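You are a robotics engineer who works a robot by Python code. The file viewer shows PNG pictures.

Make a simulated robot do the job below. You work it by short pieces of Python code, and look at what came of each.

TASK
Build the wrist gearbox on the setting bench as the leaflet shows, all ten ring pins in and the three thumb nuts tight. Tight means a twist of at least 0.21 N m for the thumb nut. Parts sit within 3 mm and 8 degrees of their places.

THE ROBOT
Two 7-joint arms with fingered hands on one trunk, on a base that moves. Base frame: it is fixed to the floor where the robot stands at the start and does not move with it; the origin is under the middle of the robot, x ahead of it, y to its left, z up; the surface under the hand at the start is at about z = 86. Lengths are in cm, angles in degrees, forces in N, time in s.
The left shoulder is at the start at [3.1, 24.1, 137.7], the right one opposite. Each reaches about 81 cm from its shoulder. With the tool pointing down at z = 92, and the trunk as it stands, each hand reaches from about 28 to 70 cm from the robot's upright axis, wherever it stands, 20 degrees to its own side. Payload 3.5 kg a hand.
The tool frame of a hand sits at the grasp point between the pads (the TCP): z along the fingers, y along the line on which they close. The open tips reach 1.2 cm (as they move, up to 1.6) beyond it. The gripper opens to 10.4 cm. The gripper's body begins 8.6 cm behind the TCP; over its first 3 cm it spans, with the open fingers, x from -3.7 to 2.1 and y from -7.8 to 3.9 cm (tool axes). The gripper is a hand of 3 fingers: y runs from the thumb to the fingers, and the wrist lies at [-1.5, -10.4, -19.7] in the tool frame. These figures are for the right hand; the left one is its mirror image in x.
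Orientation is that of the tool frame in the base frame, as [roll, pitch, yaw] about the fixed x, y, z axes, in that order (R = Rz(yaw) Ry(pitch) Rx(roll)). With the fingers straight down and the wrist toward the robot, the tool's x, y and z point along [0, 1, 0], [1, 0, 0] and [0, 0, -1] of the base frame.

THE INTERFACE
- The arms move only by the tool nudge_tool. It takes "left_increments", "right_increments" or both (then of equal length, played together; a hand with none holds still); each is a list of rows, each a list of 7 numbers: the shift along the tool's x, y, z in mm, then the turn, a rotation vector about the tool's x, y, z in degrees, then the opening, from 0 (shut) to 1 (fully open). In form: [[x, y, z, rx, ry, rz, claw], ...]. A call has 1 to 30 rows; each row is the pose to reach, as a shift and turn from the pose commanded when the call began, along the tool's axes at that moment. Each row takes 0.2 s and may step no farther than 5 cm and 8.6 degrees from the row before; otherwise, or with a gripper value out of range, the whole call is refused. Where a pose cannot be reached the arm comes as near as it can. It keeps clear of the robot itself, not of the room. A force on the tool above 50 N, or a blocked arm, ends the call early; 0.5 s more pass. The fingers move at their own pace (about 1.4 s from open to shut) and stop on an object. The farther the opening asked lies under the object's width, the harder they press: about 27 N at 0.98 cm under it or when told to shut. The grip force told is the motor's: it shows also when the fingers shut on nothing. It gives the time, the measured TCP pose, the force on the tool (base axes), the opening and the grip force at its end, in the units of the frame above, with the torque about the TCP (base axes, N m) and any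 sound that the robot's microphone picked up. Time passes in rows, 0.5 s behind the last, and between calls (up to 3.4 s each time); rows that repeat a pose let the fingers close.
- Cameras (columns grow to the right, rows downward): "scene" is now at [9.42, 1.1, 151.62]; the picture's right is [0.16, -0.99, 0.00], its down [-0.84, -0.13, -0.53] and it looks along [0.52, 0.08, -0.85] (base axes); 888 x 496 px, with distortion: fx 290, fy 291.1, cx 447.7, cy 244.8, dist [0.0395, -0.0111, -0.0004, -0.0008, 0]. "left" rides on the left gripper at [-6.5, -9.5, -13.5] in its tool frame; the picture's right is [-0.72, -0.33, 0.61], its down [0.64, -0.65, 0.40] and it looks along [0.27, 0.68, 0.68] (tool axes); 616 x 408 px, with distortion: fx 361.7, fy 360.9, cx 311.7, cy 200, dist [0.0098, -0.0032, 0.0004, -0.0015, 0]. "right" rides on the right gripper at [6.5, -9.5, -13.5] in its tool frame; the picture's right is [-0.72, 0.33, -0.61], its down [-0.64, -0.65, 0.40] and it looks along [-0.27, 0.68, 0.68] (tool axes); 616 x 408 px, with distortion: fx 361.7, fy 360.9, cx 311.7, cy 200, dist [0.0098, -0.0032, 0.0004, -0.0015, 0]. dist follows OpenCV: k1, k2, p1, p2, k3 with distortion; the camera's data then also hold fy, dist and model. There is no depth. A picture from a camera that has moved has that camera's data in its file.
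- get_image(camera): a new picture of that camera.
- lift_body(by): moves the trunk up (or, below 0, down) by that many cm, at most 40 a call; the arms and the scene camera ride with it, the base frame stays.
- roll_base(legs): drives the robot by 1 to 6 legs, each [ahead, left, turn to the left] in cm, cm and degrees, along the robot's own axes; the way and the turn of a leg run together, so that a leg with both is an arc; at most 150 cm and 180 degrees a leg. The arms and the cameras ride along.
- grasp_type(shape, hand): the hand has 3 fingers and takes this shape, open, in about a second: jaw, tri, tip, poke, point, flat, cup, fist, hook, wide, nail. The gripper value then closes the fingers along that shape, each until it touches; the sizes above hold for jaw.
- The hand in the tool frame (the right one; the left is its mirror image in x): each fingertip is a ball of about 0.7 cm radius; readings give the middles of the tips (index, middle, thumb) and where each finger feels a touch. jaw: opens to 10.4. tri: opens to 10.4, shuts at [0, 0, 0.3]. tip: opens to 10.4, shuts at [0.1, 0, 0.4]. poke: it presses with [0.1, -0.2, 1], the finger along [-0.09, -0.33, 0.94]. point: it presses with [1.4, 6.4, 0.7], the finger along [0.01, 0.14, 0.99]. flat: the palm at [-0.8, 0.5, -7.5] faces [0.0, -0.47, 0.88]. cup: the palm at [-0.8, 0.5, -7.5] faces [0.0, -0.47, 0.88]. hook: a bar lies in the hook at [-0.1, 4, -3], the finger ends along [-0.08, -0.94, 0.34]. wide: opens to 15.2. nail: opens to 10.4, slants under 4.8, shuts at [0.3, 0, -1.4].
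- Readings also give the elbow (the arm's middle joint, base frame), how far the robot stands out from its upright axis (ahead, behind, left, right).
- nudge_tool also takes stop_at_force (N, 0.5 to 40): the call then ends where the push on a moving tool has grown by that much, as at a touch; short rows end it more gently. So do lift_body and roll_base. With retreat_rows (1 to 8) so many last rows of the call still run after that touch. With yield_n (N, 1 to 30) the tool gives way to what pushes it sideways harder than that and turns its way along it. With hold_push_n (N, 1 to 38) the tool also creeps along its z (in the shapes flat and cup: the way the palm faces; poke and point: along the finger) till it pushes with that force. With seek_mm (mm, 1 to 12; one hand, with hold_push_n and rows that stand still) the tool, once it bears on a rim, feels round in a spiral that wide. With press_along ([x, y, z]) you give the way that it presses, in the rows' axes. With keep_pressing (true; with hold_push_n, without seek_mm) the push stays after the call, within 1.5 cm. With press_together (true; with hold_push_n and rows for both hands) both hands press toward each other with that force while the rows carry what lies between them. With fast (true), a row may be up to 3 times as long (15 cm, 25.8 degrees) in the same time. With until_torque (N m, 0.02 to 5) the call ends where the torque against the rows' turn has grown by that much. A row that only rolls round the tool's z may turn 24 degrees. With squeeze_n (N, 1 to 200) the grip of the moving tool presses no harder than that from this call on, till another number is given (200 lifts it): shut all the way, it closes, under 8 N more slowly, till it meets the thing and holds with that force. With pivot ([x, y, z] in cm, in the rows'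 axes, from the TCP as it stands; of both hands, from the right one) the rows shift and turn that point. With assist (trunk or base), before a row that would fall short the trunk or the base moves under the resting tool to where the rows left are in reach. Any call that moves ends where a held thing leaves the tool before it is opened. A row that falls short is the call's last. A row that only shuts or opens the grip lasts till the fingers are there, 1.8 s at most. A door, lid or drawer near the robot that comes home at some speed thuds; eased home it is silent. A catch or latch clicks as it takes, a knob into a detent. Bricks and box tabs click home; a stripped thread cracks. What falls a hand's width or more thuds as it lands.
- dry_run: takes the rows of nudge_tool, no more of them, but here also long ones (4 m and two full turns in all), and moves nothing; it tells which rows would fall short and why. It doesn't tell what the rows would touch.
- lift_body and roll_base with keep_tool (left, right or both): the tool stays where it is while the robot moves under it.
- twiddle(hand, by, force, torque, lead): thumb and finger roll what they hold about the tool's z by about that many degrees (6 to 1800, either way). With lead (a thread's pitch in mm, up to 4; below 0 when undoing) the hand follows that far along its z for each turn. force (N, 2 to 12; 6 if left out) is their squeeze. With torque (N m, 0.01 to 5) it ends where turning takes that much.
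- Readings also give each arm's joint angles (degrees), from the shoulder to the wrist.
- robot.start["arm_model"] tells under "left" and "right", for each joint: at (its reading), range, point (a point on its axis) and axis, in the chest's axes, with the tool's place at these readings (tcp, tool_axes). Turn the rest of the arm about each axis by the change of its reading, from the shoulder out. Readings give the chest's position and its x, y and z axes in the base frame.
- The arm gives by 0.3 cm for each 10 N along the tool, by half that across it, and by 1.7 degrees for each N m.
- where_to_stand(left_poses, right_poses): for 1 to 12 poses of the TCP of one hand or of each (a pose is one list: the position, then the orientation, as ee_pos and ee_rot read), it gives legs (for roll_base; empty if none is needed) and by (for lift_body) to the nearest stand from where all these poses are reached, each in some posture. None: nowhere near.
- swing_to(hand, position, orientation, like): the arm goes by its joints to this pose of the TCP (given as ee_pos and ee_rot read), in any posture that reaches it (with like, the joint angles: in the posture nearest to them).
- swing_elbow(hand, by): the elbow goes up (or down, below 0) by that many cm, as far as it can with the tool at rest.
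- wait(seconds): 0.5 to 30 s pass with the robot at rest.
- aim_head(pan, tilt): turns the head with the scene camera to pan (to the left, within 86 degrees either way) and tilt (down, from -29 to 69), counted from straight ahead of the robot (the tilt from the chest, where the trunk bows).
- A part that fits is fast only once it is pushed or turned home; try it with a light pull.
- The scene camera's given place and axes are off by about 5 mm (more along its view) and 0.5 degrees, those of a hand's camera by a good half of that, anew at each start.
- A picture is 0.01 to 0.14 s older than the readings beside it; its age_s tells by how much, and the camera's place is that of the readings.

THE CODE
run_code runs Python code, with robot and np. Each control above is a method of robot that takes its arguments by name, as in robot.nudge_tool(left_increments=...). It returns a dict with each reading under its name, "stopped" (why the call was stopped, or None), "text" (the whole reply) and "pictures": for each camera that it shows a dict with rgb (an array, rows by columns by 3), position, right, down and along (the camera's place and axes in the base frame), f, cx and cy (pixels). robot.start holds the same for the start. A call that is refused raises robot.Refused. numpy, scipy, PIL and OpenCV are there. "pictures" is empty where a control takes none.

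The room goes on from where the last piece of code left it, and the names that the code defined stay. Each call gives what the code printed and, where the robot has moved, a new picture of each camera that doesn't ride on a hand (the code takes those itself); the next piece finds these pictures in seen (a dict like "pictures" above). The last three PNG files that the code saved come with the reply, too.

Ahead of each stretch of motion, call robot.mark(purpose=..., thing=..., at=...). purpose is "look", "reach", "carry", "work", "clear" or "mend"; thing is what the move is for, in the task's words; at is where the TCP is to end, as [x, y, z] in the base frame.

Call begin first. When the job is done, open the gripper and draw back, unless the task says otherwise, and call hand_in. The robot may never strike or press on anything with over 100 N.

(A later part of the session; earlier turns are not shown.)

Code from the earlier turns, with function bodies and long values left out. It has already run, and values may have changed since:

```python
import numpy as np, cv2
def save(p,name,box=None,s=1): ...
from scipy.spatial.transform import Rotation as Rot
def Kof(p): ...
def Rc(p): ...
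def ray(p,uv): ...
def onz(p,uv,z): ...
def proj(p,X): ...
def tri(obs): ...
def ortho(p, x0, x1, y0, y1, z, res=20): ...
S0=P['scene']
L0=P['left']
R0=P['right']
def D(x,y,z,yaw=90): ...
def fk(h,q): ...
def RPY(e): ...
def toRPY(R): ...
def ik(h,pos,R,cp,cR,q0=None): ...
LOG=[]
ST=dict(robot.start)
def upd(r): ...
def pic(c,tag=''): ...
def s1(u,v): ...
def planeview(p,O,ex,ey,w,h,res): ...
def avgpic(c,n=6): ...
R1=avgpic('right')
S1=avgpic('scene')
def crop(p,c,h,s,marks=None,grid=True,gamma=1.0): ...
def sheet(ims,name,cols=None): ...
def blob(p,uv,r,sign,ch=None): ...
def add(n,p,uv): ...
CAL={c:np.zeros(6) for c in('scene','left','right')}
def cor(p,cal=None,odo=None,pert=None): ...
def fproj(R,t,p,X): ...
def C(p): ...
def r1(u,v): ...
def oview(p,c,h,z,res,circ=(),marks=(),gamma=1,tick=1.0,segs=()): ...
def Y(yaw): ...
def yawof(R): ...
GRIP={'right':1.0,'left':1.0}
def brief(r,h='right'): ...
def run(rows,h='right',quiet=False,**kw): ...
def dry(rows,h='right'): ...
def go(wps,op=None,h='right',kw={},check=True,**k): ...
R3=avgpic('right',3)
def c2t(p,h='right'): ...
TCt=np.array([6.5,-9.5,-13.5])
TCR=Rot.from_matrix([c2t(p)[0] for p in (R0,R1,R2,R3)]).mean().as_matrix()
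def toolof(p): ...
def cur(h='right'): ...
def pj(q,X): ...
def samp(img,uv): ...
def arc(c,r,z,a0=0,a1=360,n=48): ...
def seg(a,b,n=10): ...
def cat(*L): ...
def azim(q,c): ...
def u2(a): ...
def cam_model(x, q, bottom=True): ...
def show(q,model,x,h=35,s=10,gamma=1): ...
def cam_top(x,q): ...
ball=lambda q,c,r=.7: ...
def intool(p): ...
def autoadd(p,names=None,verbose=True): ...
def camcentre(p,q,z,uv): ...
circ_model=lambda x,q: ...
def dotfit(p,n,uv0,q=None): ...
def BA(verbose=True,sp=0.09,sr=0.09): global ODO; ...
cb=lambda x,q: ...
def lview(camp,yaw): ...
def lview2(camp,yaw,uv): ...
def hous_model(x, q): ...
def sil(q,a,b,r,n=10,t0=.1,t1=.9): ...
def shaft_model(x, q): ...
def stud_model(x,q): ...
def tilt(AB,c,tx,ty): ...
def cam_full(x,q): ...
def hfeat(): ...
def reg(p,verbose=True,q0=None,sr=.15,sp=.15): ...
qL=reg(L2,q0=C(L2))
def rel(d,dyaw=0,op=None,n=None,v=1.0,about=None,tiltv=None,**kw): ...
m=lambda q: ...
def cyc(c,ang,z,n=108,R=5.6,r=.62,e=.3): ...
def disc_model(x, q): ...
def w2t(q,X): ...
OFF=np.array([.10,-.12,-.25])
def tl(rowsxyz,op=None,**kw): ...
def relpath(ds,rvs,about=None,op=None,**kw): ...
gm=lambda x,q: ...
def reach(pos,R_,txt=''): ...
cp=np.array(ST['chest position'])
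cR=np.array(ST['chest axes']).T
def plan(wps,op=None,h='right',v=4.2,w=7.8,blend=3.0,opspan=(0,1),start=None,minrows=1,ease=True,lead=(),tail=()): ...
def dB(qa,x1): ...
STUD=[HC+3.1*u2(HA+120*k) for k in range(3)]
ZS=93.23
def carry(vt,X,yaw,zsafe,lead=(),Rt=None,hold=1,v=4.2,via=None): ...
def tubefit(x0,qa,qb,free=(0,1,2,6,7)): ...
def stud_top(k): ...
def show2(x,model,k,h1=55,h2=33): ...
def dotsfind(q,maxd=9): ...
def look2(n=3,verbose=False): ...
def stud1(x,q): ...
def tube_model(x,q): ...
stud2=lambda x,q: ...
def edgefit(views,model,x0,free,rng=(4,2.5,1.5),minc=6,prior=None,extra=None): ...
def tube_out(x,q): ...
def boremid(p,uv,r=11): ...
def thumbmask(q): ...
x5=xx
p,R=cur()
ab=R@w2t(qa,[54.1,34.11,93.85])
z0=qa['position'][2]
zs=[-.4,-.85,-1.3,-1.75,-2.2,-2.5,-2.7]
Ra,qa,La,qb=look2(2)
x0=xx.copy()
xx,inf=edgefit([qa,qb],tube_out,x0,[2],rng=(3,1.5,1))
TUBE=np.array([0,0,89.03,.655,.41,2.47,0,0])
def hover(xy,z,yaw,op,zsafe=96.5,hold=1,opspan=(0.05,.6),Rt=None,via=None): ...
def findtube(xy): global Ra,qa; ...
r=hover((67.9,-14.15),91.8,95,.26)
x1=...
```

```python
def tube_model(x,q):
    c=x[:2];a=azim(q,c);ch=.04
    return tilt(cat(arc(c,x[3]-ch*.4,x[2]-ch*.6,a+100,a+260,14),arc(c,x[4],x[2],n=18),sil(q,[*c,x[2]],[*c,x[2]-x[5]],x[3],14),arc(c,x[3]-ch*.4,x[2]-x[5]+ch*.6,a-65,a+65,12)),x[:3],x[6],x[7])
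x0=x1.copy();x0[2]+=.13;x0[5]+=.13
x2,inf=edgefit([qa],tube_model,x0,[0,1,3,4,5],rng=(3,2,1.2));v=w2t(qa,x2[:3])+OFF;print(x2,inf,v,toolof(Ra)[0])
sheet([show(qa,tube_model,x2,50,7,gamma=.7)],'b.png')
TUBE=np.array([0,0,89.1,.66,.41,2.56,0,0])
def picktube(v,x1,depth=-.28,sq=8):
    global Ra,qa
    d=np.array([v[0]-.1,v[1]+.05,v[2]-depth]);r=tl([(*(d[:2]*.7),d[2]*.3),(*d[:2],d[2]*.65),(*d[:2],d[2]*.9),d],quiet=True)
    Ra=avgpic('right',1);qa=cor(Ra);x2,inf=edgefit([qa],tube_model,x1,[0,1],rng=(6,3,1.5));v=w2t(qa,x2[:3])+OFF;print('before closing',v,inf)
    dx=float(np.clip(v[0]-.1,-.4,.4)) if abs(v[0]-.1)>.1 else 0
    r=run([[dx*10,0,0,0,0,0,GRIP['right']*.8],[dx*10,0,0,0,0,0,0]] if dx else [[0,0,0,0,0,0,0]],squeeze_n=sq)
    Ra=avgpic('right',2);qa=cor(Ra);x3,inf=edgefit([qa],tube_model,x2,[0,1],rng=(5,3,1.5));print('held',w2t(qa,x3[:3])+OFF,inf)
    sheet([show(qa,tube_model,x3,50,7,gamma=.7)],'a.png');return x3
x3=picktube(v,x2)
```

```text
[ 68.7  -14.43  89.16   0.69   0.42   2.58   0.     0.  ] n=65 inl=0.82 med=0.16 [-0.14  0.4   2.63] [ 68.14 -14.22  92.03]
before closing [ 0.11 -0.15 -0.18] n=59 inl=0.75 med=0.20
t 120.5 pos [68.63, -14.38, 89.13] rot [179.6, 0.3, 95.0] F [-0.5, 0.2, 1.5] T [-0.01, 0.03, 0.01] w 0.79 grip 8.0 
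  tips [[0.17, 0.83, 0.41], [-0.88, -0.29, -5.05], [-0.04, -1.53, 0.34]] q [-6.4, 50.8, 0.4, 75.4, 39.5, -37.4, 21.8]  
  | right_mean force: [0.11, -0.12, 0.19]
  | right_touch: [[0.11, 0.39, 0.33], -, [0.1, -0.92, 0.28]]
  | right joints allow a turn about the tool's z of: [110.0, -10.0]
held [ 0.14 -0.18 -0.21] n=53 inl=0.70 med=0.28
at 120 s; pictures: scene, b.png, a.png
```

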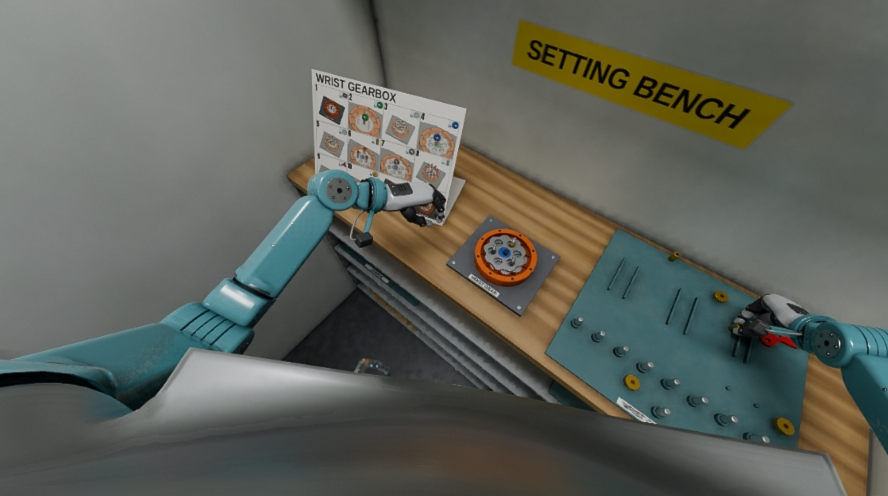

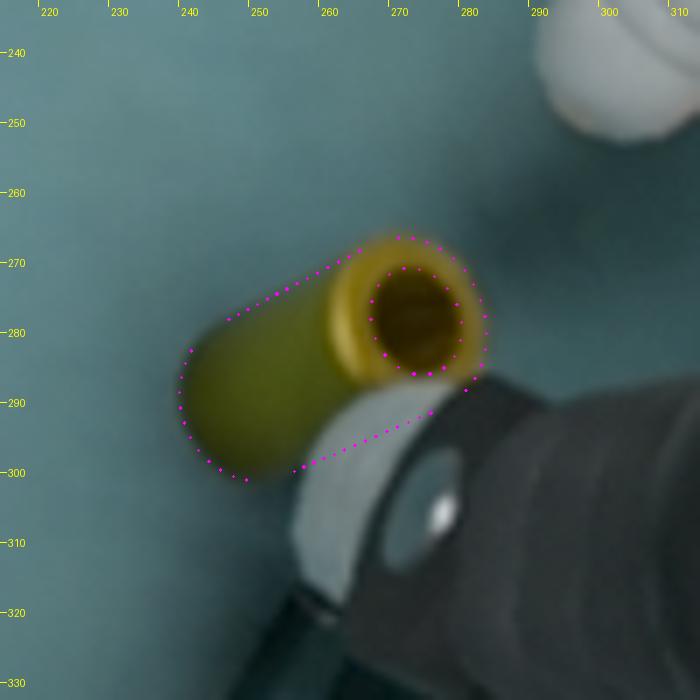

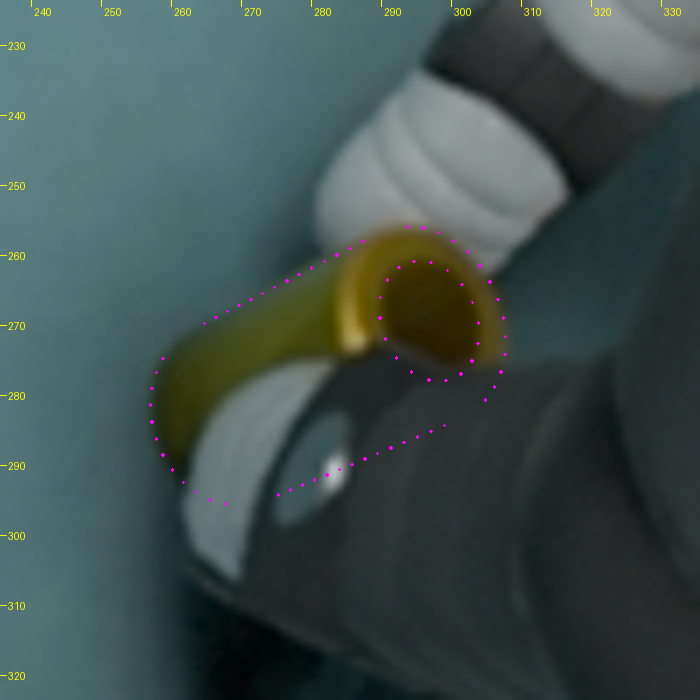

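```python
robot.mark(purpose="carry",thing="second bush",at=[49.6,36.8,92])
vt=w2t(qa,x3[:3]);vb=w2t(qa,x3[:3]-[0,0,x3[5]])
r=carry(vb,[*STUD[1],93.8],140,97.8,lead=(.4,1,1.8))
def tubeat(k,vt,vb):
    global Ra,qa,La,qb
    Ra,qa,La,qb=look2(3)
    def t2w(q,v):
        c=CAL['right'];Xc=(np.array(v)-TCt-TCR@c[3:])@(TCR@Rot.from_rotvec(np.radians(c[:3])).as_matrix());return Rc(q)@Xc+q['position']
    top=t2w(qa,vt);bt=t2w(qa,vb);ax=(top-bt)/np.linalg.norm(top-bt)
    x0=np.array([*top,.65,.41,2.5,-np.degrees(ax[1]),np.degrees(ax[0])]);print('in-hand prediction: bottom',bt,'off',bt[:2]-STUD[k],'tilt',x0[6:])
    uvb=pj(qa,top)[0]
    xx,inf=edgefit([qa,qb],tube_out,x0,[0,1,2,5,6,7],rng=(3,2,1.2),extra=lambda x:(pj(qa,x[:3])[0]-uvb)/1.0,prior={5:(2.48,.04),6:(x0[6],1.5),7:(x0[7],1.5)})
    T=Rot.from_rotvec(np.radians([xx[6],xx[7],0])).as_matrix();bot=xx[:3]+T@[0,0,-xx[5]]
    xs0,i2=edgefit([qa,qb],stud2,[*STUD[k],.4],range(2),rng=(2,1.2),minc=4,prior={0:(STUD[k][0],.04),1:(STUD[k][1],.04)})
    print(xx,inf,'bottom',bot,'off',bot[:2]-STUD[k],'stud seen',xs0[:2]-STUD[k],i2)
    show2(xx,tube_out,stud_top(k));return xx,bot
if r: xx,bot=tubeat(1,vt,vb)
```

```text
t 124.9 pos [49.56, 36.84, 96.47] rot [179.9, -0.1, 139.9] F [0.8, 1.1, -0.4] T [0.01, -0.02, 0.0] w 0.77 grip 7.9 
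  tips [[0.09, 0.96, 0.42], [-0.88, -0.19, -5.87], [0.07, -1.42, 0.27]] q [29.3, 12.1, -45.1, 92.4, 11.4, -70.0, 27.8]  
  | right_touch: [[0.14, 0.42, 0.43], -, [0.13, -0.89, 0.34]]
  | right joints allow a turn about the tool's z of: [60.0, -100.0]
in-hand prediction: bottom [49.51 37.   93.72] off [-0.03  0.2 ] tilt [0.02 0.48]
[49.61 37.04 96.19  0.65  0.41  2.54 -1.28  2.77] n=87 inl=0.66 med=0.26 bottom [49.49 36.98 93.65] off [-0.06  0.18] stud seen [-0.05 -0.01] n=48 inl=0.85 med=0.21
at 125 s; pictures: scene, a.png
```

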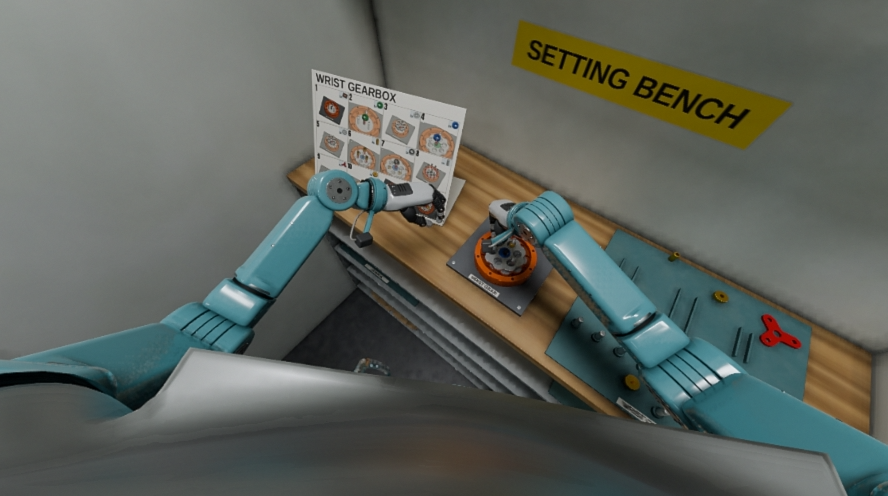

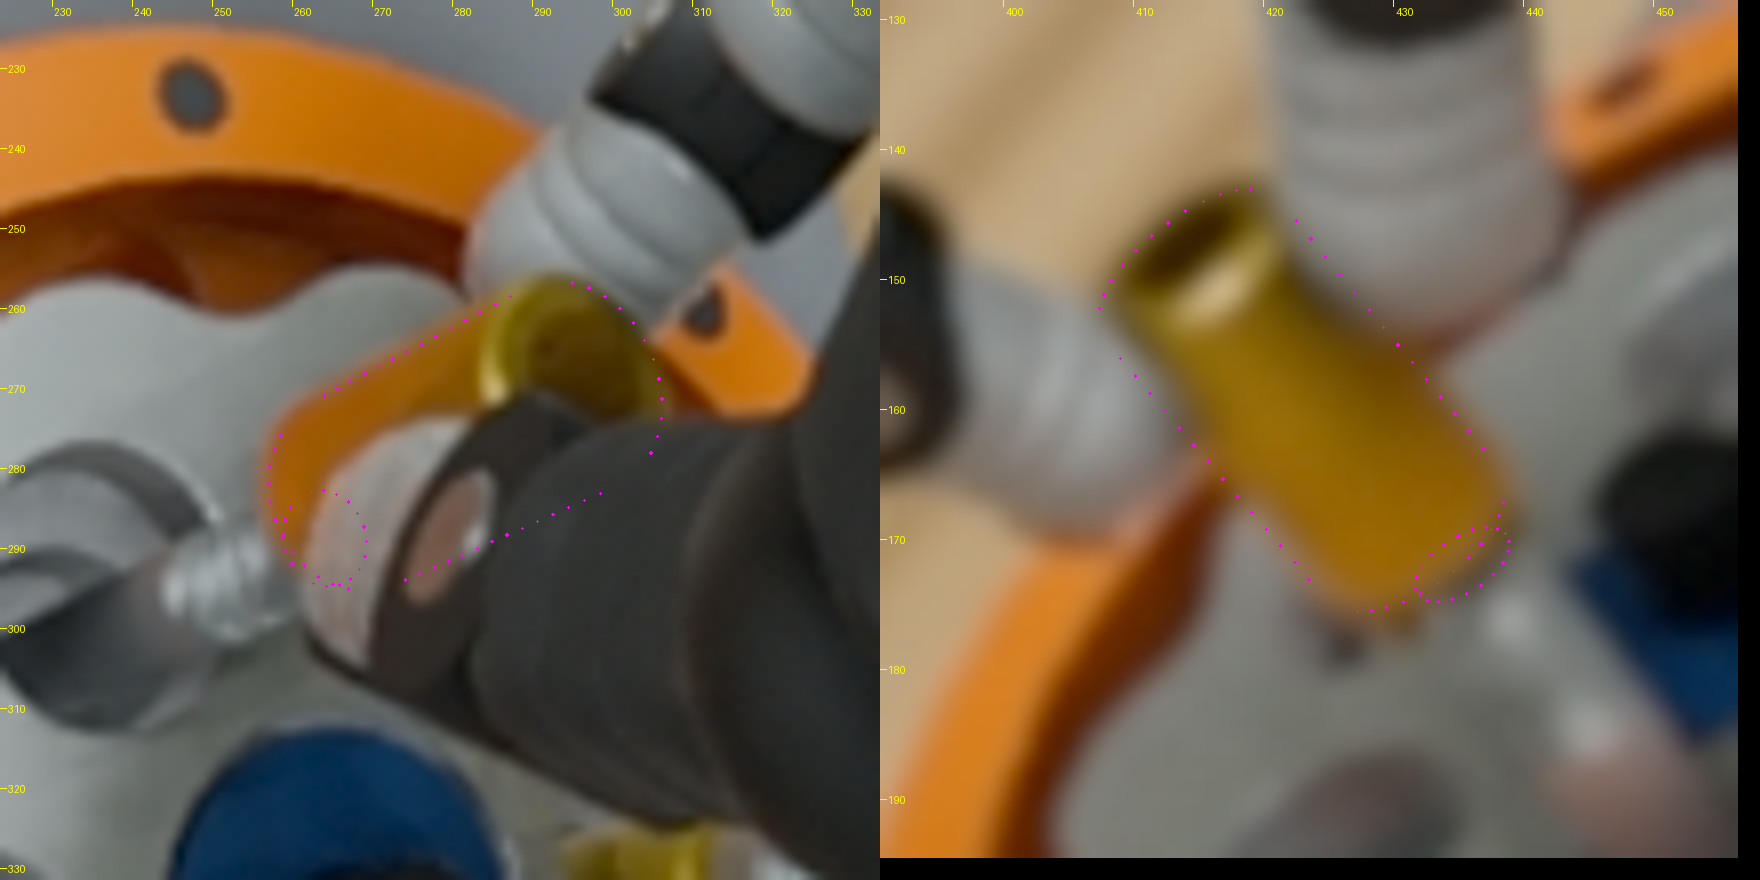

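```python
def insert(dxy,gap,total,rv=(0,0,0),about=None,F=3,fast=.45):
    zs=[gap*.45,gap*.8,gap+.05,gap+.2,gap+.4]
    while zs[-1]<total-.6: zs.append(zs[-1]+fast)
    zs+=[(zs[-1]+total)/2+.05,total] if total-zs[-1]>.3 else [total]
    return relpath([[*dxy,-z] for z in zs],[rv]*len(zs),about,stop_at_force=F)
def release(op=.24,up=3.4,thing=''):
    p,R=cur();robot.mark(purpose="clear",thing=thing,at=[float(p[0]),float(p[1]),float(p[2]+up)])
    return relpath([[0,0,0],[0,0,0.1],[0,0,.6],[0,0,min(1.9,up*.55)],[0,0,up]],[[0,0,0]]*5,op=op,quiet=True)
r=insert((.02,-.19),bot[2]-ZS,xx[2]-91.85)
if not r['stopped']: r=release(thing="second bush")
Ra,qa,La,qb=look2(2)
x0=np.array([*STUD[1],91.15,.65,.41,2.5,0,0]);show2(x0,tube_out,stud_top(1))
```

```text
t 127.3 pos [49.58, 36.7, 94.45] rot [179.9, -0.1, 139.9] F [-0.2, 0.3, -0.5] T [0.03, -0.01, 0.01] w 0.68 grip 7.8 
  tips [[0.19, 0.95, 0.47], [-0.88, -0.19, -5.87], [0.06, -1.39, 0.29]] q [28.0, 12.0, -45.4, 89.6, 10.5, -66.4, 27.7] STOP stopped in row 10 (right hand): the force on the tool changed by as much as was asked; the commanded pose now lies on the row's line, as far along as the tool got
  | right_touch: [[0.11, 0.5, 0.43], -, [0.08, -0.83, 0.32]]
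  | right joints allow a turn about the tool's z of: [50.0, -100.0]
  | stopped in row 10 (right hand): the force on the tool changed by as much as was asked; the commanded pose now lies on the row's line, as far along as the tool got
at 127 s; pictures: scene, a.png
```

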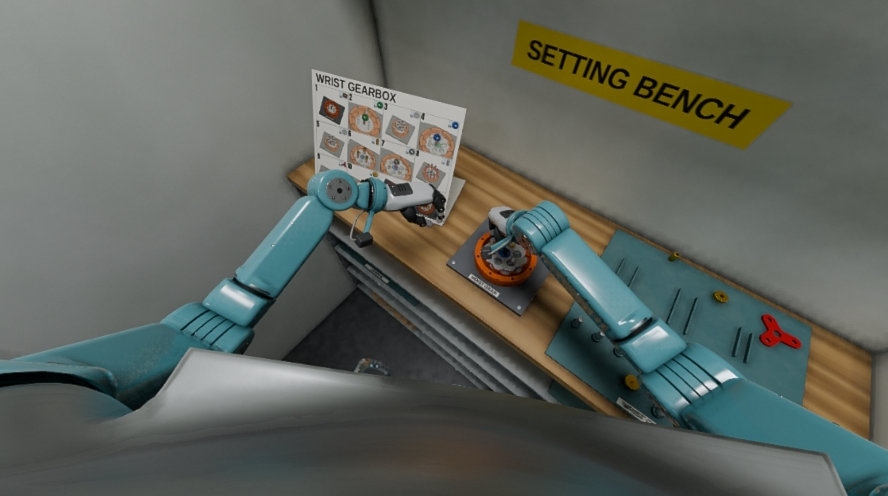

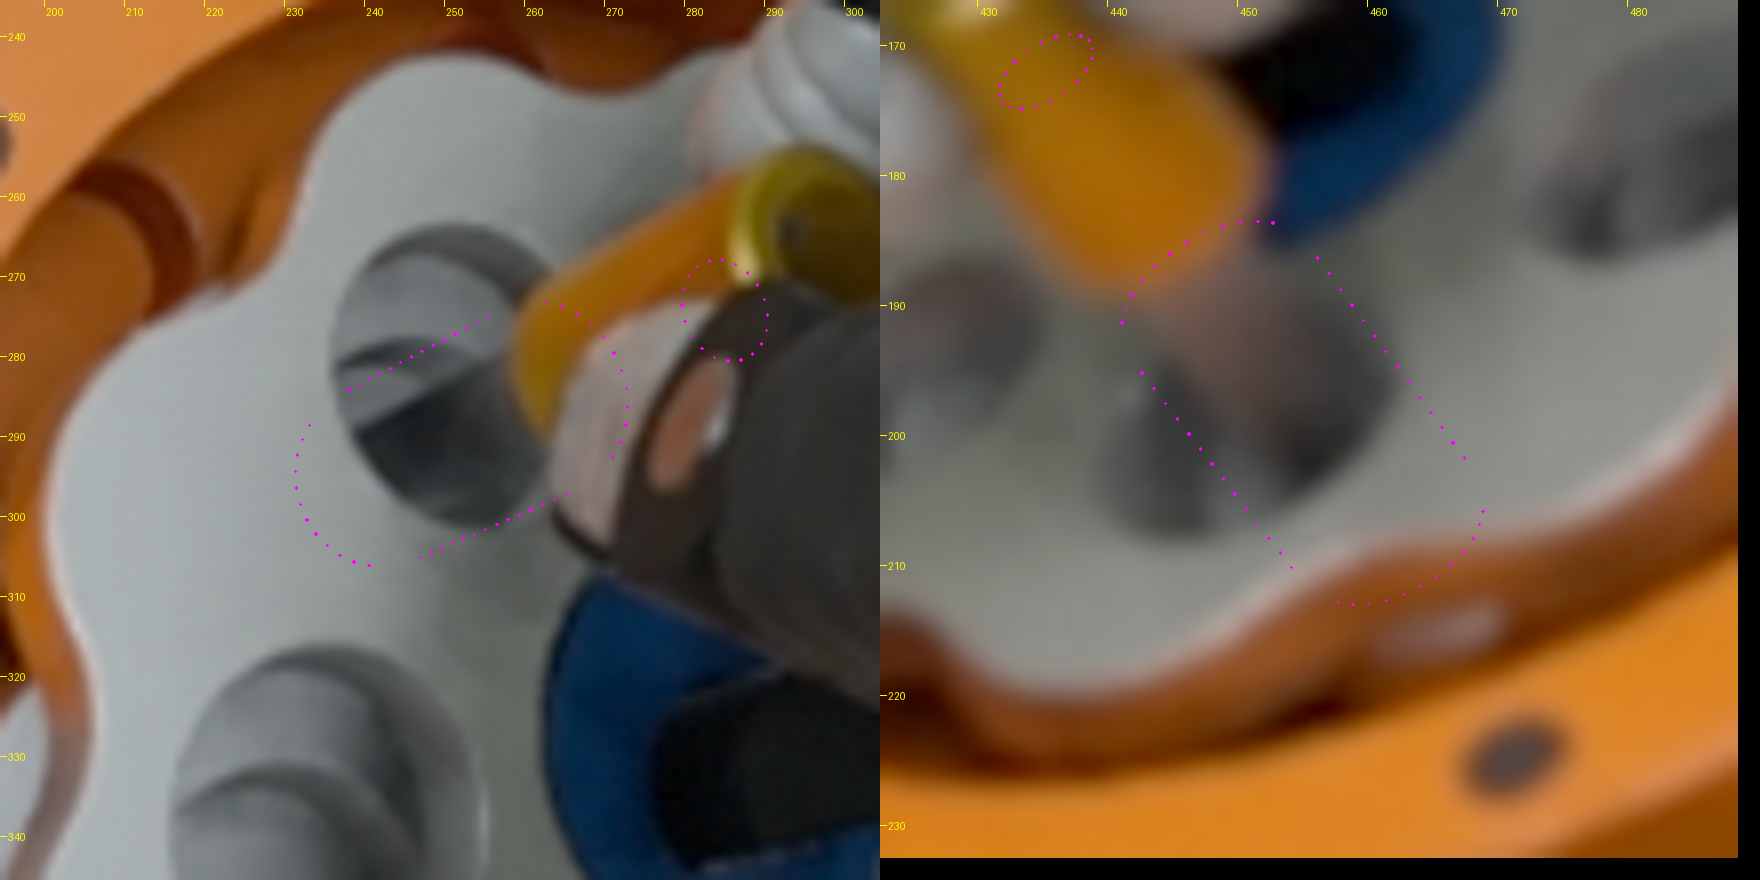

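```python
x0=xx.copy();x0[:3]=[*STUD[1],94.3]
xx2,inf=edgefit([qa,qb],tube_out,x0,[0,1,2,6,7],rng=(4,3,2,1.2),prior={6:(0,3),7:(0,3)})
T=Rot.from_rotvec(np.radians([xx2[6],xx2[7],0])).as_matrix();bot=xx2[:3]+T@[0,0,-xx2[5]];print(xx2,inf,xx2[:2]-STUD[1],bot[:2]-STUD[1],bot[2])
show2(xx2,tube_out,stud_top(1))
```

```text
[49.5  36.87 94.47  0.65  0.41  2.54 -4.93  2.72] n=82 inl=0.54 med=0.38 [-0.04  0.07] [-0.16 -0.15] 91.94087542386136
at 127 s; pictures: a.png
```

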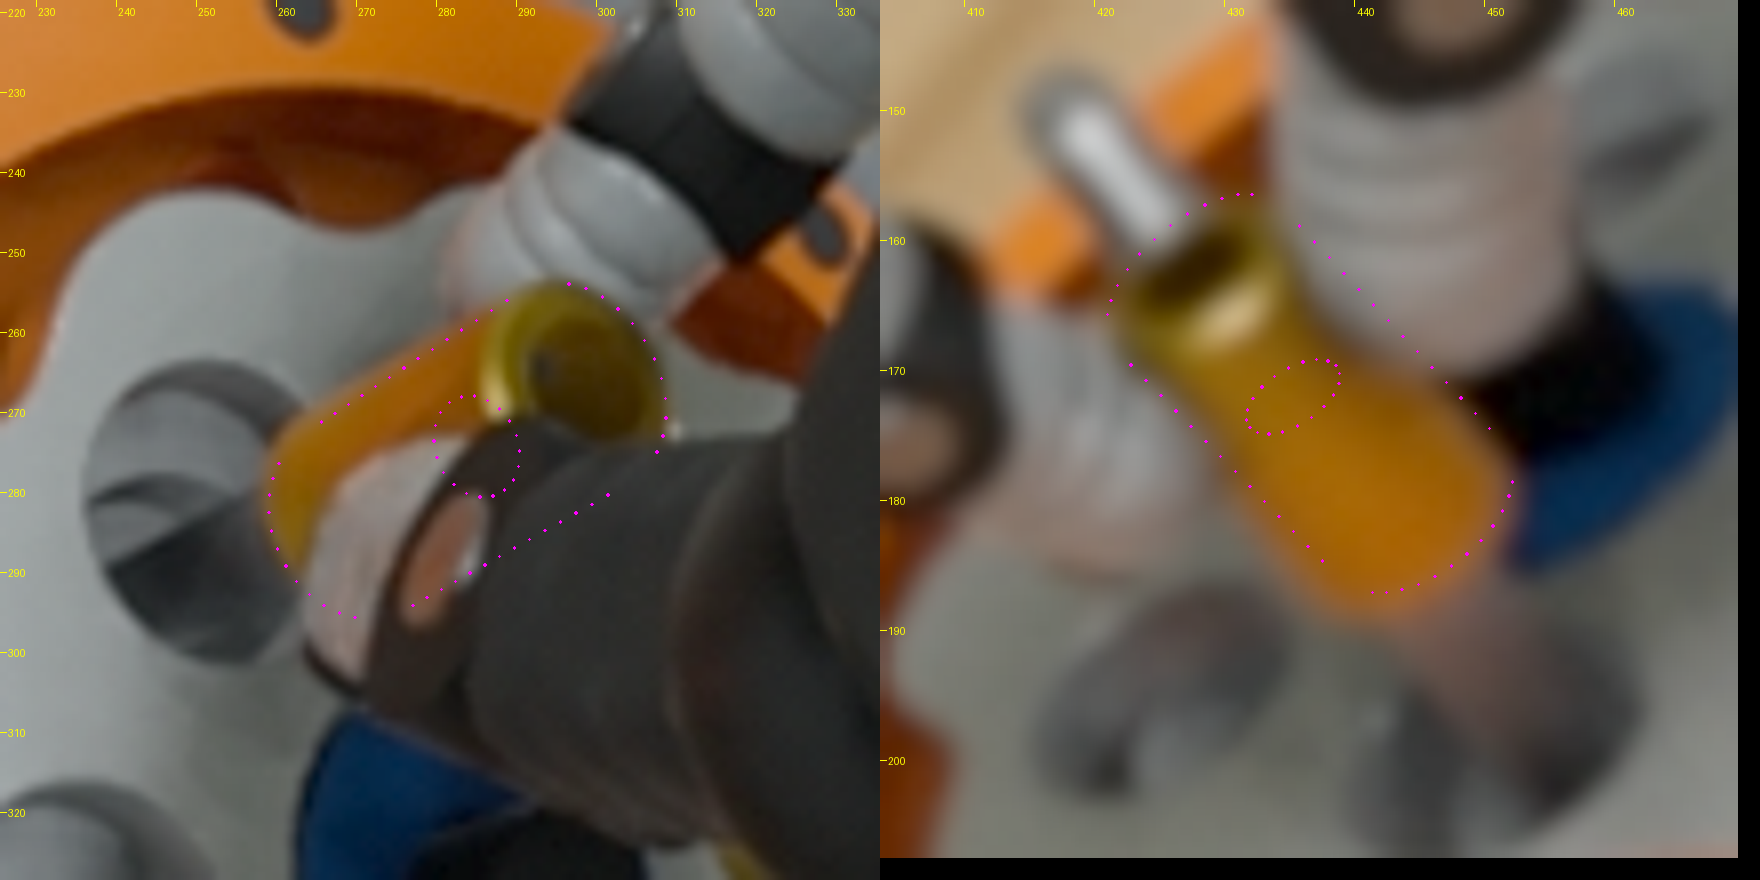

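```python
p,R=cur();ab=R@w2t(qa,xx2[:3])
zs=[.06,-.1,-.3,-.6,-1.0,-1.45,-1.9,-2.3,-2.55]
r=relpath([[.04,-.03,z] for z in zs],[[3.2,-1.5,0]]*len(zs),ab,stop_at_force=4)
if not r['stopped']: r=release(thing="second bush")
Ra,qa,La,qb=look2(2)
x0=np.array([*STUD[1],91.15,.65,.41,2.5,0,0]);show2(x0,tube_out,stud_top(1))
```

```text
t 129.4 pos [49.59, 36.64, 91.75] rot [176.3, -0.7, 140.0] F [-0.1, 0.3, 2.1] T [-0.07, 0.05, 0.01] w 0.68 grip 8.2 
  tips [[0.19, 0.95, 0.47], [-0.88, -0.19, -5.87], [0.0, -1.36, 0.31]] q [24.7, 12.6, -45.5, 87.3, 7.1, -57.9, 28.8]  
  | right_touch: [[0.07, 0.55, 0.39], -, [0.19, -1.03, 0.53]]
  | right joints allow a turn about the tool's z of: [50.0, -100.0]
at 132 s; pictures: scene, a.png
```

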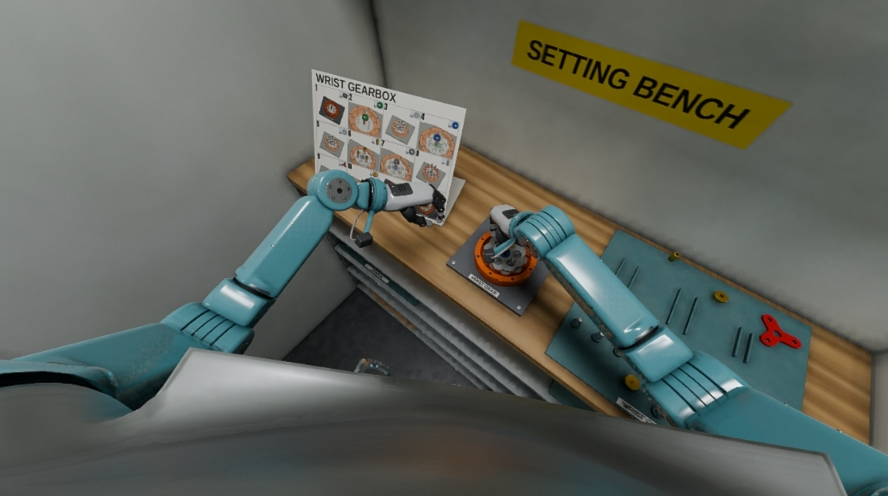

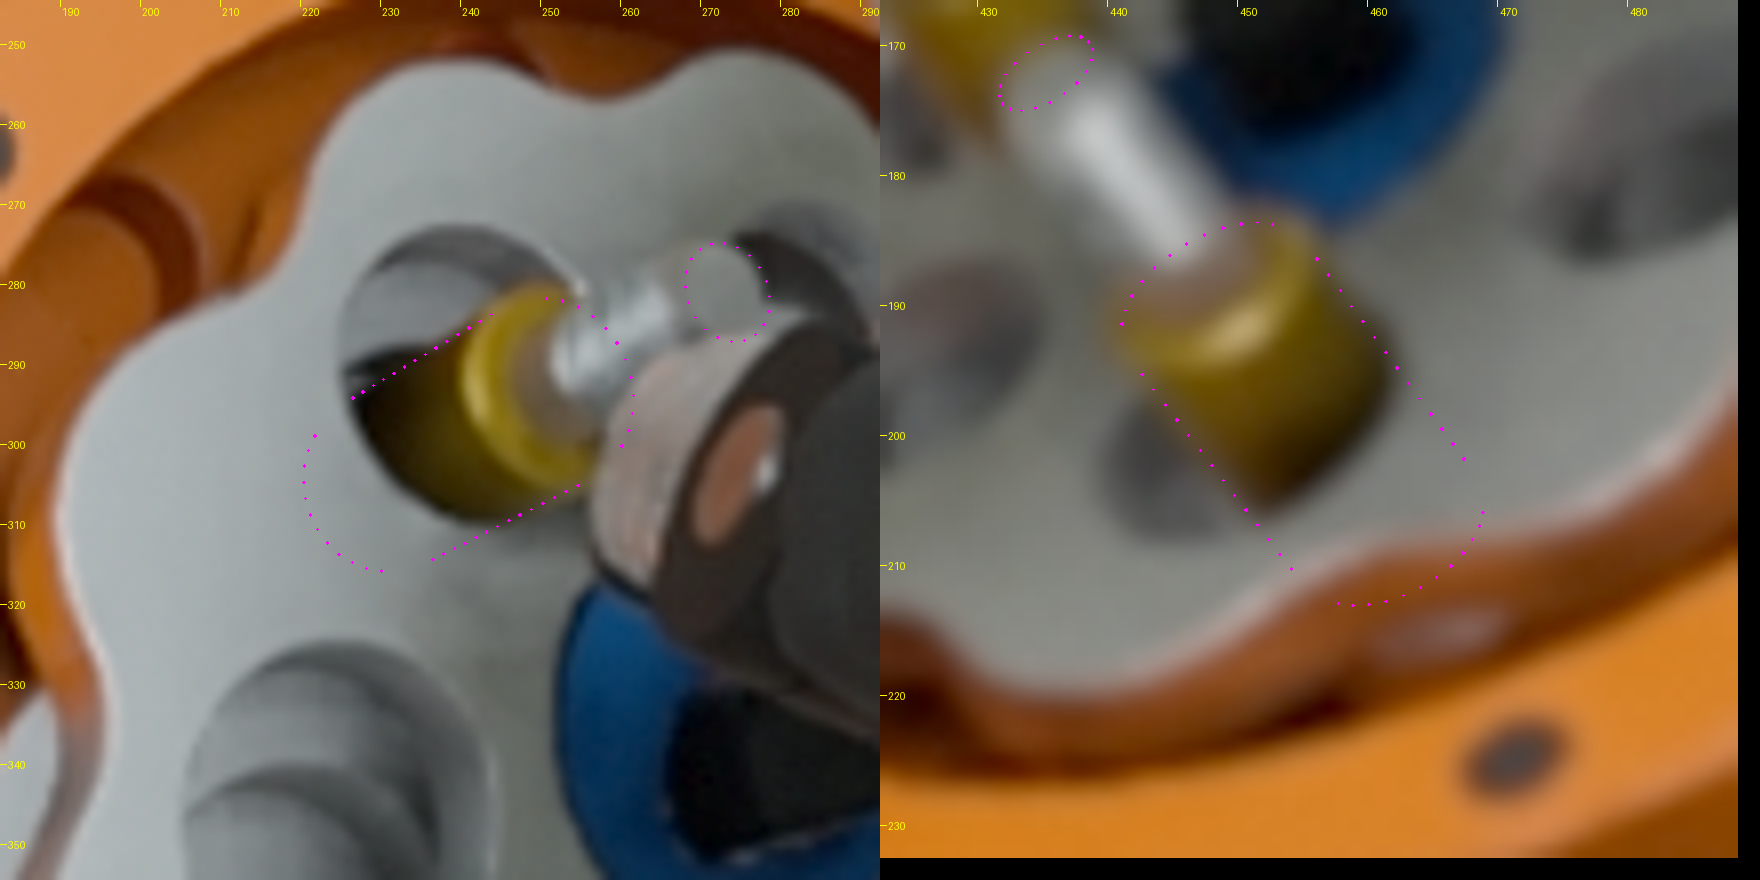

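```python
print('sign BL',tri([(C(S0),(266.5,51.5)),(C(S1),(512,64.5)),(qL,(63,146))]))
print('sign BR',tri([(C(S0),(465.5,68)),(C(S1),(746,149))]))
print('sign TL',tri([(C(S0),(243.5,5.5)),(C(S1),(519,20)),(qL,(4,102))]))
Rd=[p for p in LOG if p['cam']=='right' and abs(p['position'][2]-105.07)<.15 and abs(p['position'][0]-57.9)<.5][0]
print(onz(cor(Rd),[(140,0),(342,171),(239,96)],86.2), onz(C(R1),[(222,0),(438,407)],86.2))
qs=[C(R0),C(L0),C(R1),C(R3)]
xb3,inf=edgefit(qs,tube_out,[78.1,1.5,89.1,.65,.41,2.5,0,0],[0,1],rng=(4,2,1.2));print(xb3,inf)
xb3b,inf=edgefit([C(R1)],tube_out,[78.1,1.5,89.1,.65,.41,2.5,0,0],[0,1],rng=(4,2,1.2));print(xb3b,inf)
for yw,tl_ in ((180,0),(180,15),(180,25),(180,35),(150,0),(120,0),(90,0),(0,0)):
    R_=Y(yw)@Rot.from_rotvec([0,np.radians(tl_),0]).as_matrix();print(R_[:,2]);reach((78.1,1.5,89.1),R_,(yw,tl_))
```

```text
sign BL (array([ 80.18,  56.8 , 115.86]), [array([-2.8, -1.4]), array([-0.1, -0.9]), array([ 7.3, -0.2])])
sign BR (array([ 80.95,   7.76, 115.88]), [array([-0.,  0.]), array([ 0., -0.])])
sign TL (array([ 81.51,  57.62, 123.89]), [array([-0.2,  0.4]), array([ 0.4, -0.5]), array([0.3, 0.1])])
[[81.06 24.2  86.2 ]
 [80.99  4.7  86.2 ]
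 [79.92 15.2  86.2 ]] [[79.75 70.07 86.2 ]
 [81.27 -7.51 86.2 ]]
[78.44  1.46 89.1   0.65  0.41  2.5   0.    0.  ] n=197 inl=0.60 med=0.39
[78.52  1.38 89.1   0.65  0.41  2.5   0.    0.  ] n=52 inl=0.77 med=0.30
[ 0.  0. -1.]
(180, 0) (78.1, 1.5, 89.1) right hand would fall short: row 1 (row 1: the arm is stretched; short by 9.8 cm and 8.0 degrees; the last pose is in reach with the trunk moved by -30.0 cm; with assist the robot looks for a place from which the rows are in reach)
[-0.26  0.   -0.97]
(180, 15) (78.1, 1.5, 89.1) right hand would fall short: row 1 (row 1: the arm is stretched; short by 14.3 cm and 14.0 degrees; the last pose is in reach with the trunk moved by -30.0 cm; with assist the robot looks for a place from which the rows are in reach)
[-0.42  0.   -0.91]
(180, 25) (78.1, 1.5, 89.1) right hand would fall short: row 1 (row 1: the arm is stretched; short by 16.8 cm and 17.0 degrees; no clear posture reaches the last pose from here; it does with the base 10.0 cm ahead and 0.0 to the left and the trunk moved by -30.0; with assist the robot looks for a place from which the rows are in reach)
[-0.57  0.   -0.82]
(180, 35) (78.1, 1.5, 89.1) right hand would fall short: row 1 (row 1: the arm is stretched; short by 19.1 cm and 22.0 degrees; no clear posture reaches the last pose from here; it does with the base 7.1 cm ahead and -7.1 to the left and the trunk moved by -30.0; with assist the robot looks for a place from which the rows are in reach)
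[ 0.  0. -1.]
(150, 0) (78.1, 1.5, 89.1) right hand would fall short: row 1 (row 1: the arm is stretched; short by 4.3 cm and 1.0 degrees; the last pose is in reach with the trunk moved by -15.0 cm; with assist the robot looks for a place from which the rows are in reach)
[ 0.  0. -1.]
(120, 0) (78.1, 1.5, 89.1) every row is in reach
[ 0. -0. -1.]
(90, 0) (78.1, 1.5, 89.1) every row is in reach
[ 0. -0. -1.]
(0, 0) (78.1, 1.5, 89.1) right hand would fall short: row 1 (row 1: the arm is stretched; short by 7.0 cm and 21.0 degrees; the last pose is in reach with the trunk moved by -25.0 cm; with assist the robot looks for a place from which the rows are in reach)
at 132 s; pictures: scene
```

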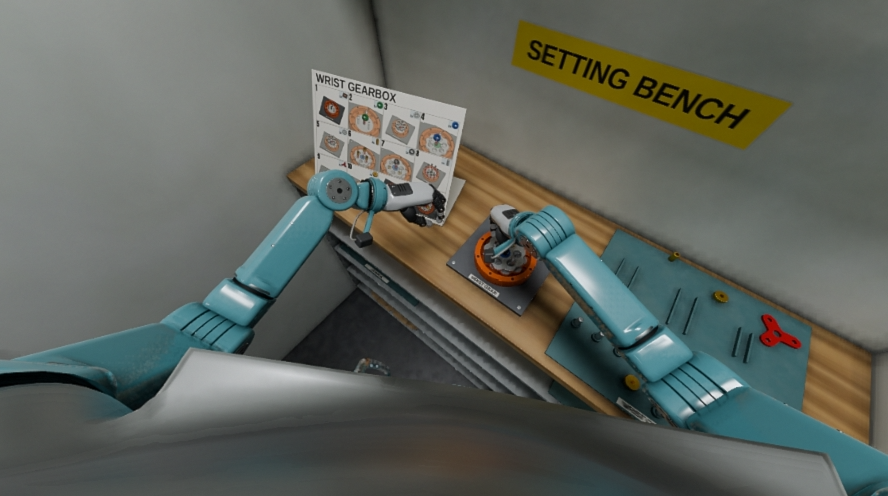

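```python
HP=np.array([[0,2.05,.45,.8],[0,2.6,-1.3,.8],[0,3.6,-3.2,.9],[0,3.4,-7.5,1.1],[-.9,3.4,-3.4,.9],[-.9,1,-3.2,.8],[-1.2,3.2,-7.5,1.2],[-3.7,3.9,-8.6,0],[-3.7,-7.8,-8.6,0],[-3.7,3.9,-11.6,0],[0,-2.1,.3,.85]])
for yw,tl_ in ((180,-25),(165,-25),(150,-25),(150,-30),(140,-30),(160,-20)):
    R_=Y(yw)@Rot.from_rotvec([0,np.radians(tl_),0]).as_matrix()
    ext=(HP[:,:3]@R_.T)[:,0]+HP[:,3];q,e,pts=ik('right',(78.5,1.45,89.1),R_,cp,cR,ST['right_joint angles'])
    reach((78.5,1.45,89.1),R_,(yw,tl_,round(ext.max(),2),int(ext.argmax()),np.round(q),round(e,2)))
```

```text
(180, -25, np.float64(0.99), 0, array([  49.,   31.,    6.,   12.,   67.,  -54., -129.]), np.float64(0.95)) (78.5, 1.45, 89.1) right hand would fall short: row 1 (row 1: the arm is stretched; short by 1.9 cm and 2.0 degrees; the last pose is in reach with the trunk moved by -10.0 cm; with assist the robot looks for a place from which the rows are in reach)
(165, -25, np.float64(1.51), 0, array([  36.,   32.,   -3.,   33.,   68.,  -45., -100.]), np.float64(0.01)) (78.5, 1.45, 89.1) every row is in reach
(150, -25, np.float64(2.06), 4, array([ 32.,  38., -25.,  46.,  63., -30., -60.]), np.float64(0.01)) (78.5, 1.45, 89.1) every row is in reach
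(150, -30, np.float64(2.02), 0, array([ 37.,  46., -51.,  51.,  59., -18., -36.]), np.float64(0.01)) (78.5, 1.45, 89.1) every row is in reach
(140, -30, np.float64(2.38), 4, array([ 37.,  45., -52.,  54.,  31., -23.,  -2.]), np.float64(0.0)) (78.5, 1.45, 89.1) every row is in reach
(160, -20, np.float64(1.84), 7, array([ 40.,  31.,  -3.,  28.,  66., -46., -94.]), np.float64(0.01)) (78.5, 1.45, 89.1) every row is in reach
at 132 s; pictures: scene
```

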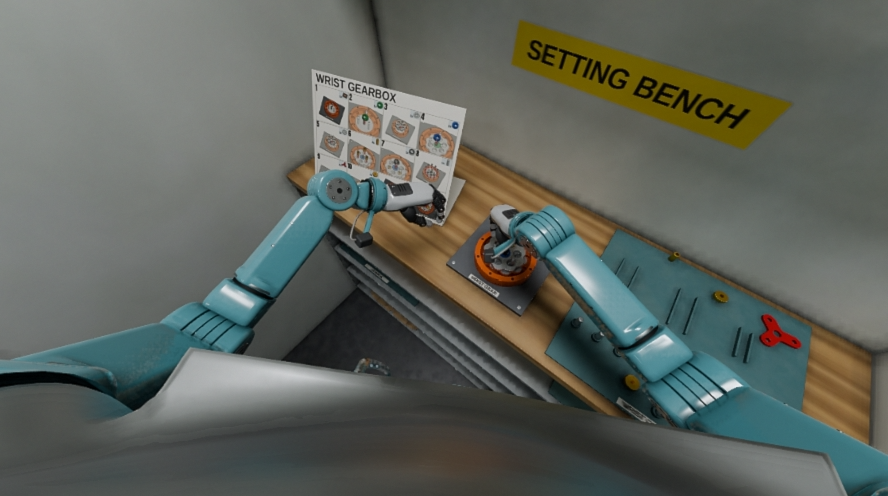

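```python
Rt=Y(162)@Rot.from_rotvec([0,np.radians(-26),0]).as_matrix()
PIN=np.array([.1,-.08,.38])
tg_=np.array([78.1,1.45,89.35-.65+2.6])-Rt@PIN
robot.mark(purpose="reach",thing="third bush",at=[78.3,1.5,89.1])
r=hover(tg_[:2],tg_[2],None,.24,Rt=Rt)
if r: x1,v=findtube((78.5,1.45))
save(Ra,'r.png',None,1.5)
```

```text
t 134.8 pos [77.99, 1.28, 91.84] rot [179.9, 26.2, 162.0] F [0.5, 0.0, -0.8] T [-0.01, 0.01, 0.01] w 2.44 grip 0.1 
  tips [[0.02, 2.01, 0.4], [-0.99, -0.35, -4.77], [-0.07, -2.11, 0.3]] q [35.4, 48.2, -41.3, 51.2, 89.1, -30.0, -76.4]  
  | right joints allow a turn about the tool's z of: [10.0, -30.0]
[78.69  1.32 89.1 ] n=67 inl=0.54 med=0.48 in tool [0.87 0.04 2.43]
at 135 s; pictures: scene, a.png, r.png
```

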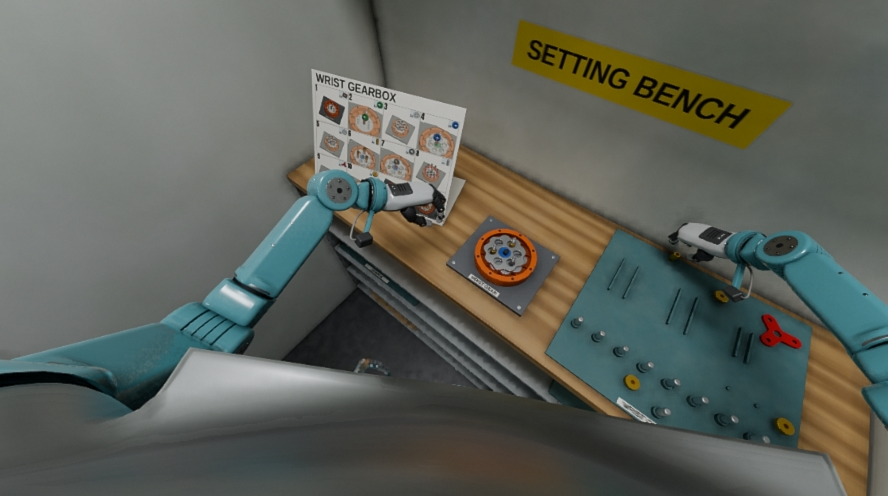

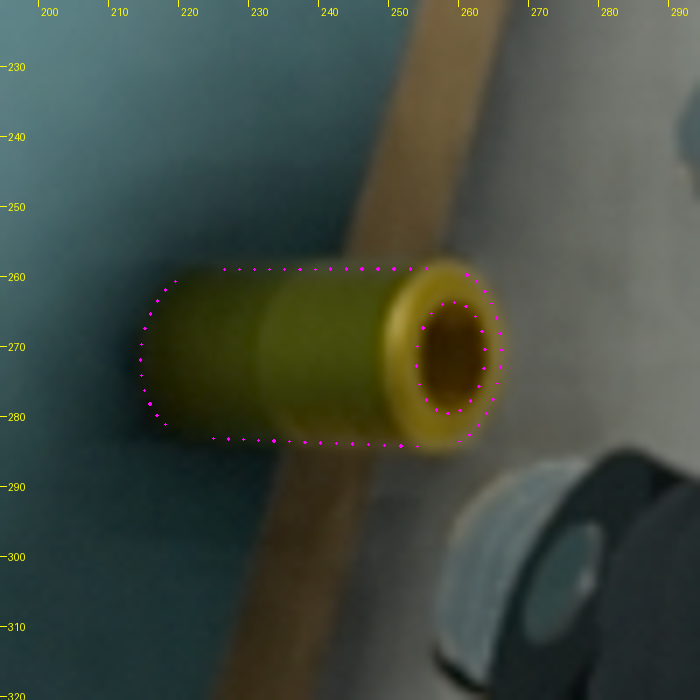

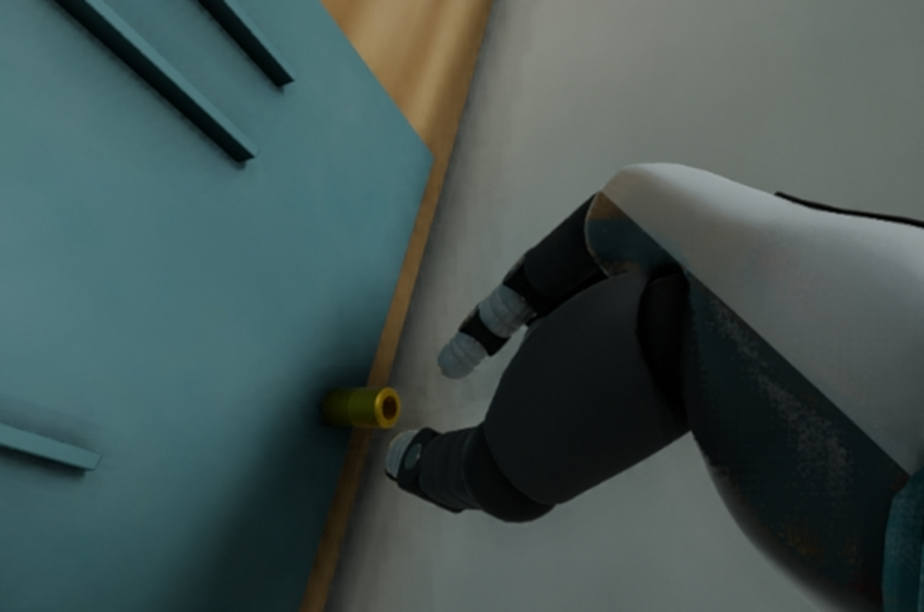

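```python
x2,inf=edgefit([qa],tube_model,x1,[0,1,3,4,5],rng=(2,1.2));print(x2,inf)
g=w2t(qa,x2[:3]-[0,0,.65])+OFF;d=g-PIN;print('shift in tool',d)
p,R=cur();dw=R@d;print(dw)
r=relpath([[dw[0]*.6,dw[1]*.8,dw[2]*.25],[dw[0],dw[1],dw[2]*.5],[dw[0],dw[1],dw[2]*.75],[dw[0],dw[1],dw[2]*.92],dw],[[0,0,0]]*5,stop_at_force=3)
Ra=avgpic('right',2);qa=cor(Ra);x3,inf=edgefit([qa],tube_model,x2,[0,1],rng=(6,3,1.5));g=w2t(qa,x3[:3]-[0,0,.65])+OFF;print(x3,inf,'grip point',g)
sheet([show(qa,tube_model,x3,50,7,gamma=.7)],'a.png')
```

```text
[78.7   1.33 89.1   0.61  0.41  2.64  0.    0.  ] n=69 inl=0.59 med=0.36
shift in tool [1.05 0.14 2.64]
[ 0.24  0.08 -2.83]
t 136.4 pos [78.23, 1.38, 88.89] rot [179.9, 26.2, 162.0] F [0.2, -0.1, 0.1] T [-0.01, -0.02, -0.04] w 2.44 grip 0.0 
  tips [[0.02, 2.01, 0.4], [-0.99, -0.35, -4.77], [-0.07, -2.11, 0.3]] q [36.6, 41.9, -37.7, 40.1, 93.8, -30.4, -89.0]  
  | right joints allow a turn about the tool's z of: [10.0, -10.0]
[78.74  1.36 89.1   0.61  0.41  2.64  0.    0.  ] n=63 inl=0.65 med=0.28 grip point [ 0.01 -0.02  0.46]
at 136 s; pictures: scene, a.png
```

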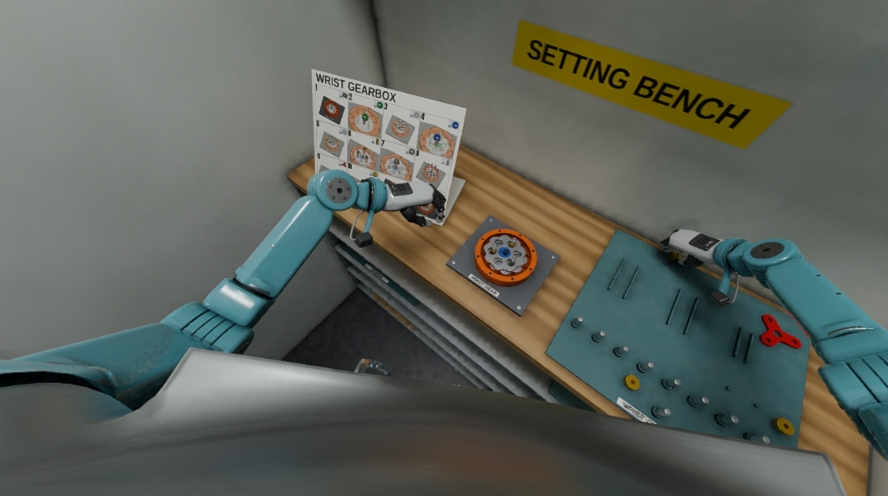

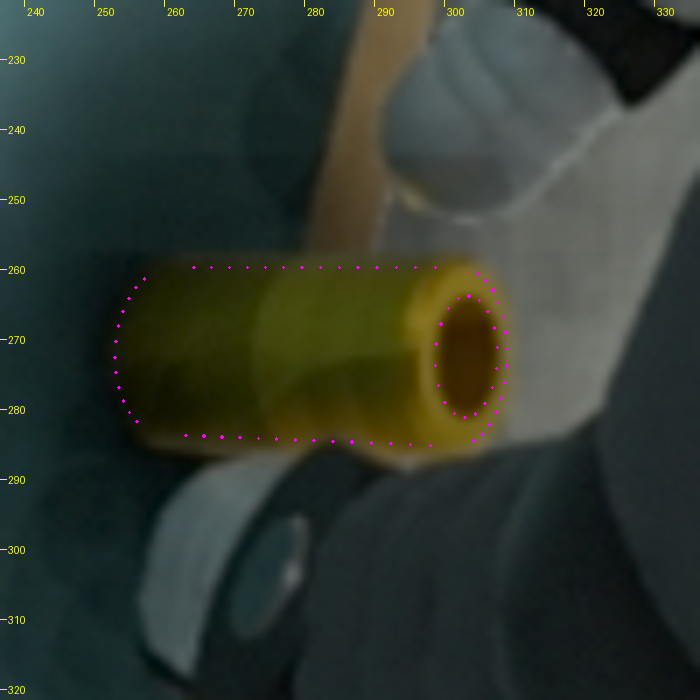

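```python
r=run([[0,0,0,0,0,0,0]],squeeze_n=7)
Ra=avgpic('right',3);qa=cor(Ra);x0=x3.copy();x0[3]=.67;x0[5]=2.58
x4,inf=edgefit([qa],tube_model,x0,[0,1,6,7],rng=(5,3,1.5),prior={6:(0,3),7:(0,3)});g=w2t(qa,x4[:3]-[0,0,.65])+OFF;print(x4,inf,'grip point',g)
sheet([show(qa,tube_model,x4,50,7,gamma=.6)],'a.png')
```

```text
t 137.9 pos [78.24, 1.39, 88.88] rot [179.9, 26.1, 162.1] F [0.3, -0.1, 0.5] T [-0.02, 0.02, -0.03] w 0.74 grip 7.2 
  tips [[0.1, 0.94, 0.44], [-0.9, -0.44, -5.28], [0.03, -1.4, 0.31]] q [36.7, 41.9, -37.7, 40.0, 93.8, -30.3, -89.0]  
  | right_mean force: [-0.14, 0.03, 0.34]
  | right_touch: [[-0.03, 0.53, 0.45], -, [0.02, -0.95, 0.32]]
  | right joints allow a turn about the tool's z of: [10.0, -10.0]
[78.78  1.37 89.1   0.67  0.41  2.58 -0.43  1.56] n=46 inl=0.80 med=0.21 grip point [-0.01 -0.02  0.47]
at 138 s; pictures: scene, a.png
```

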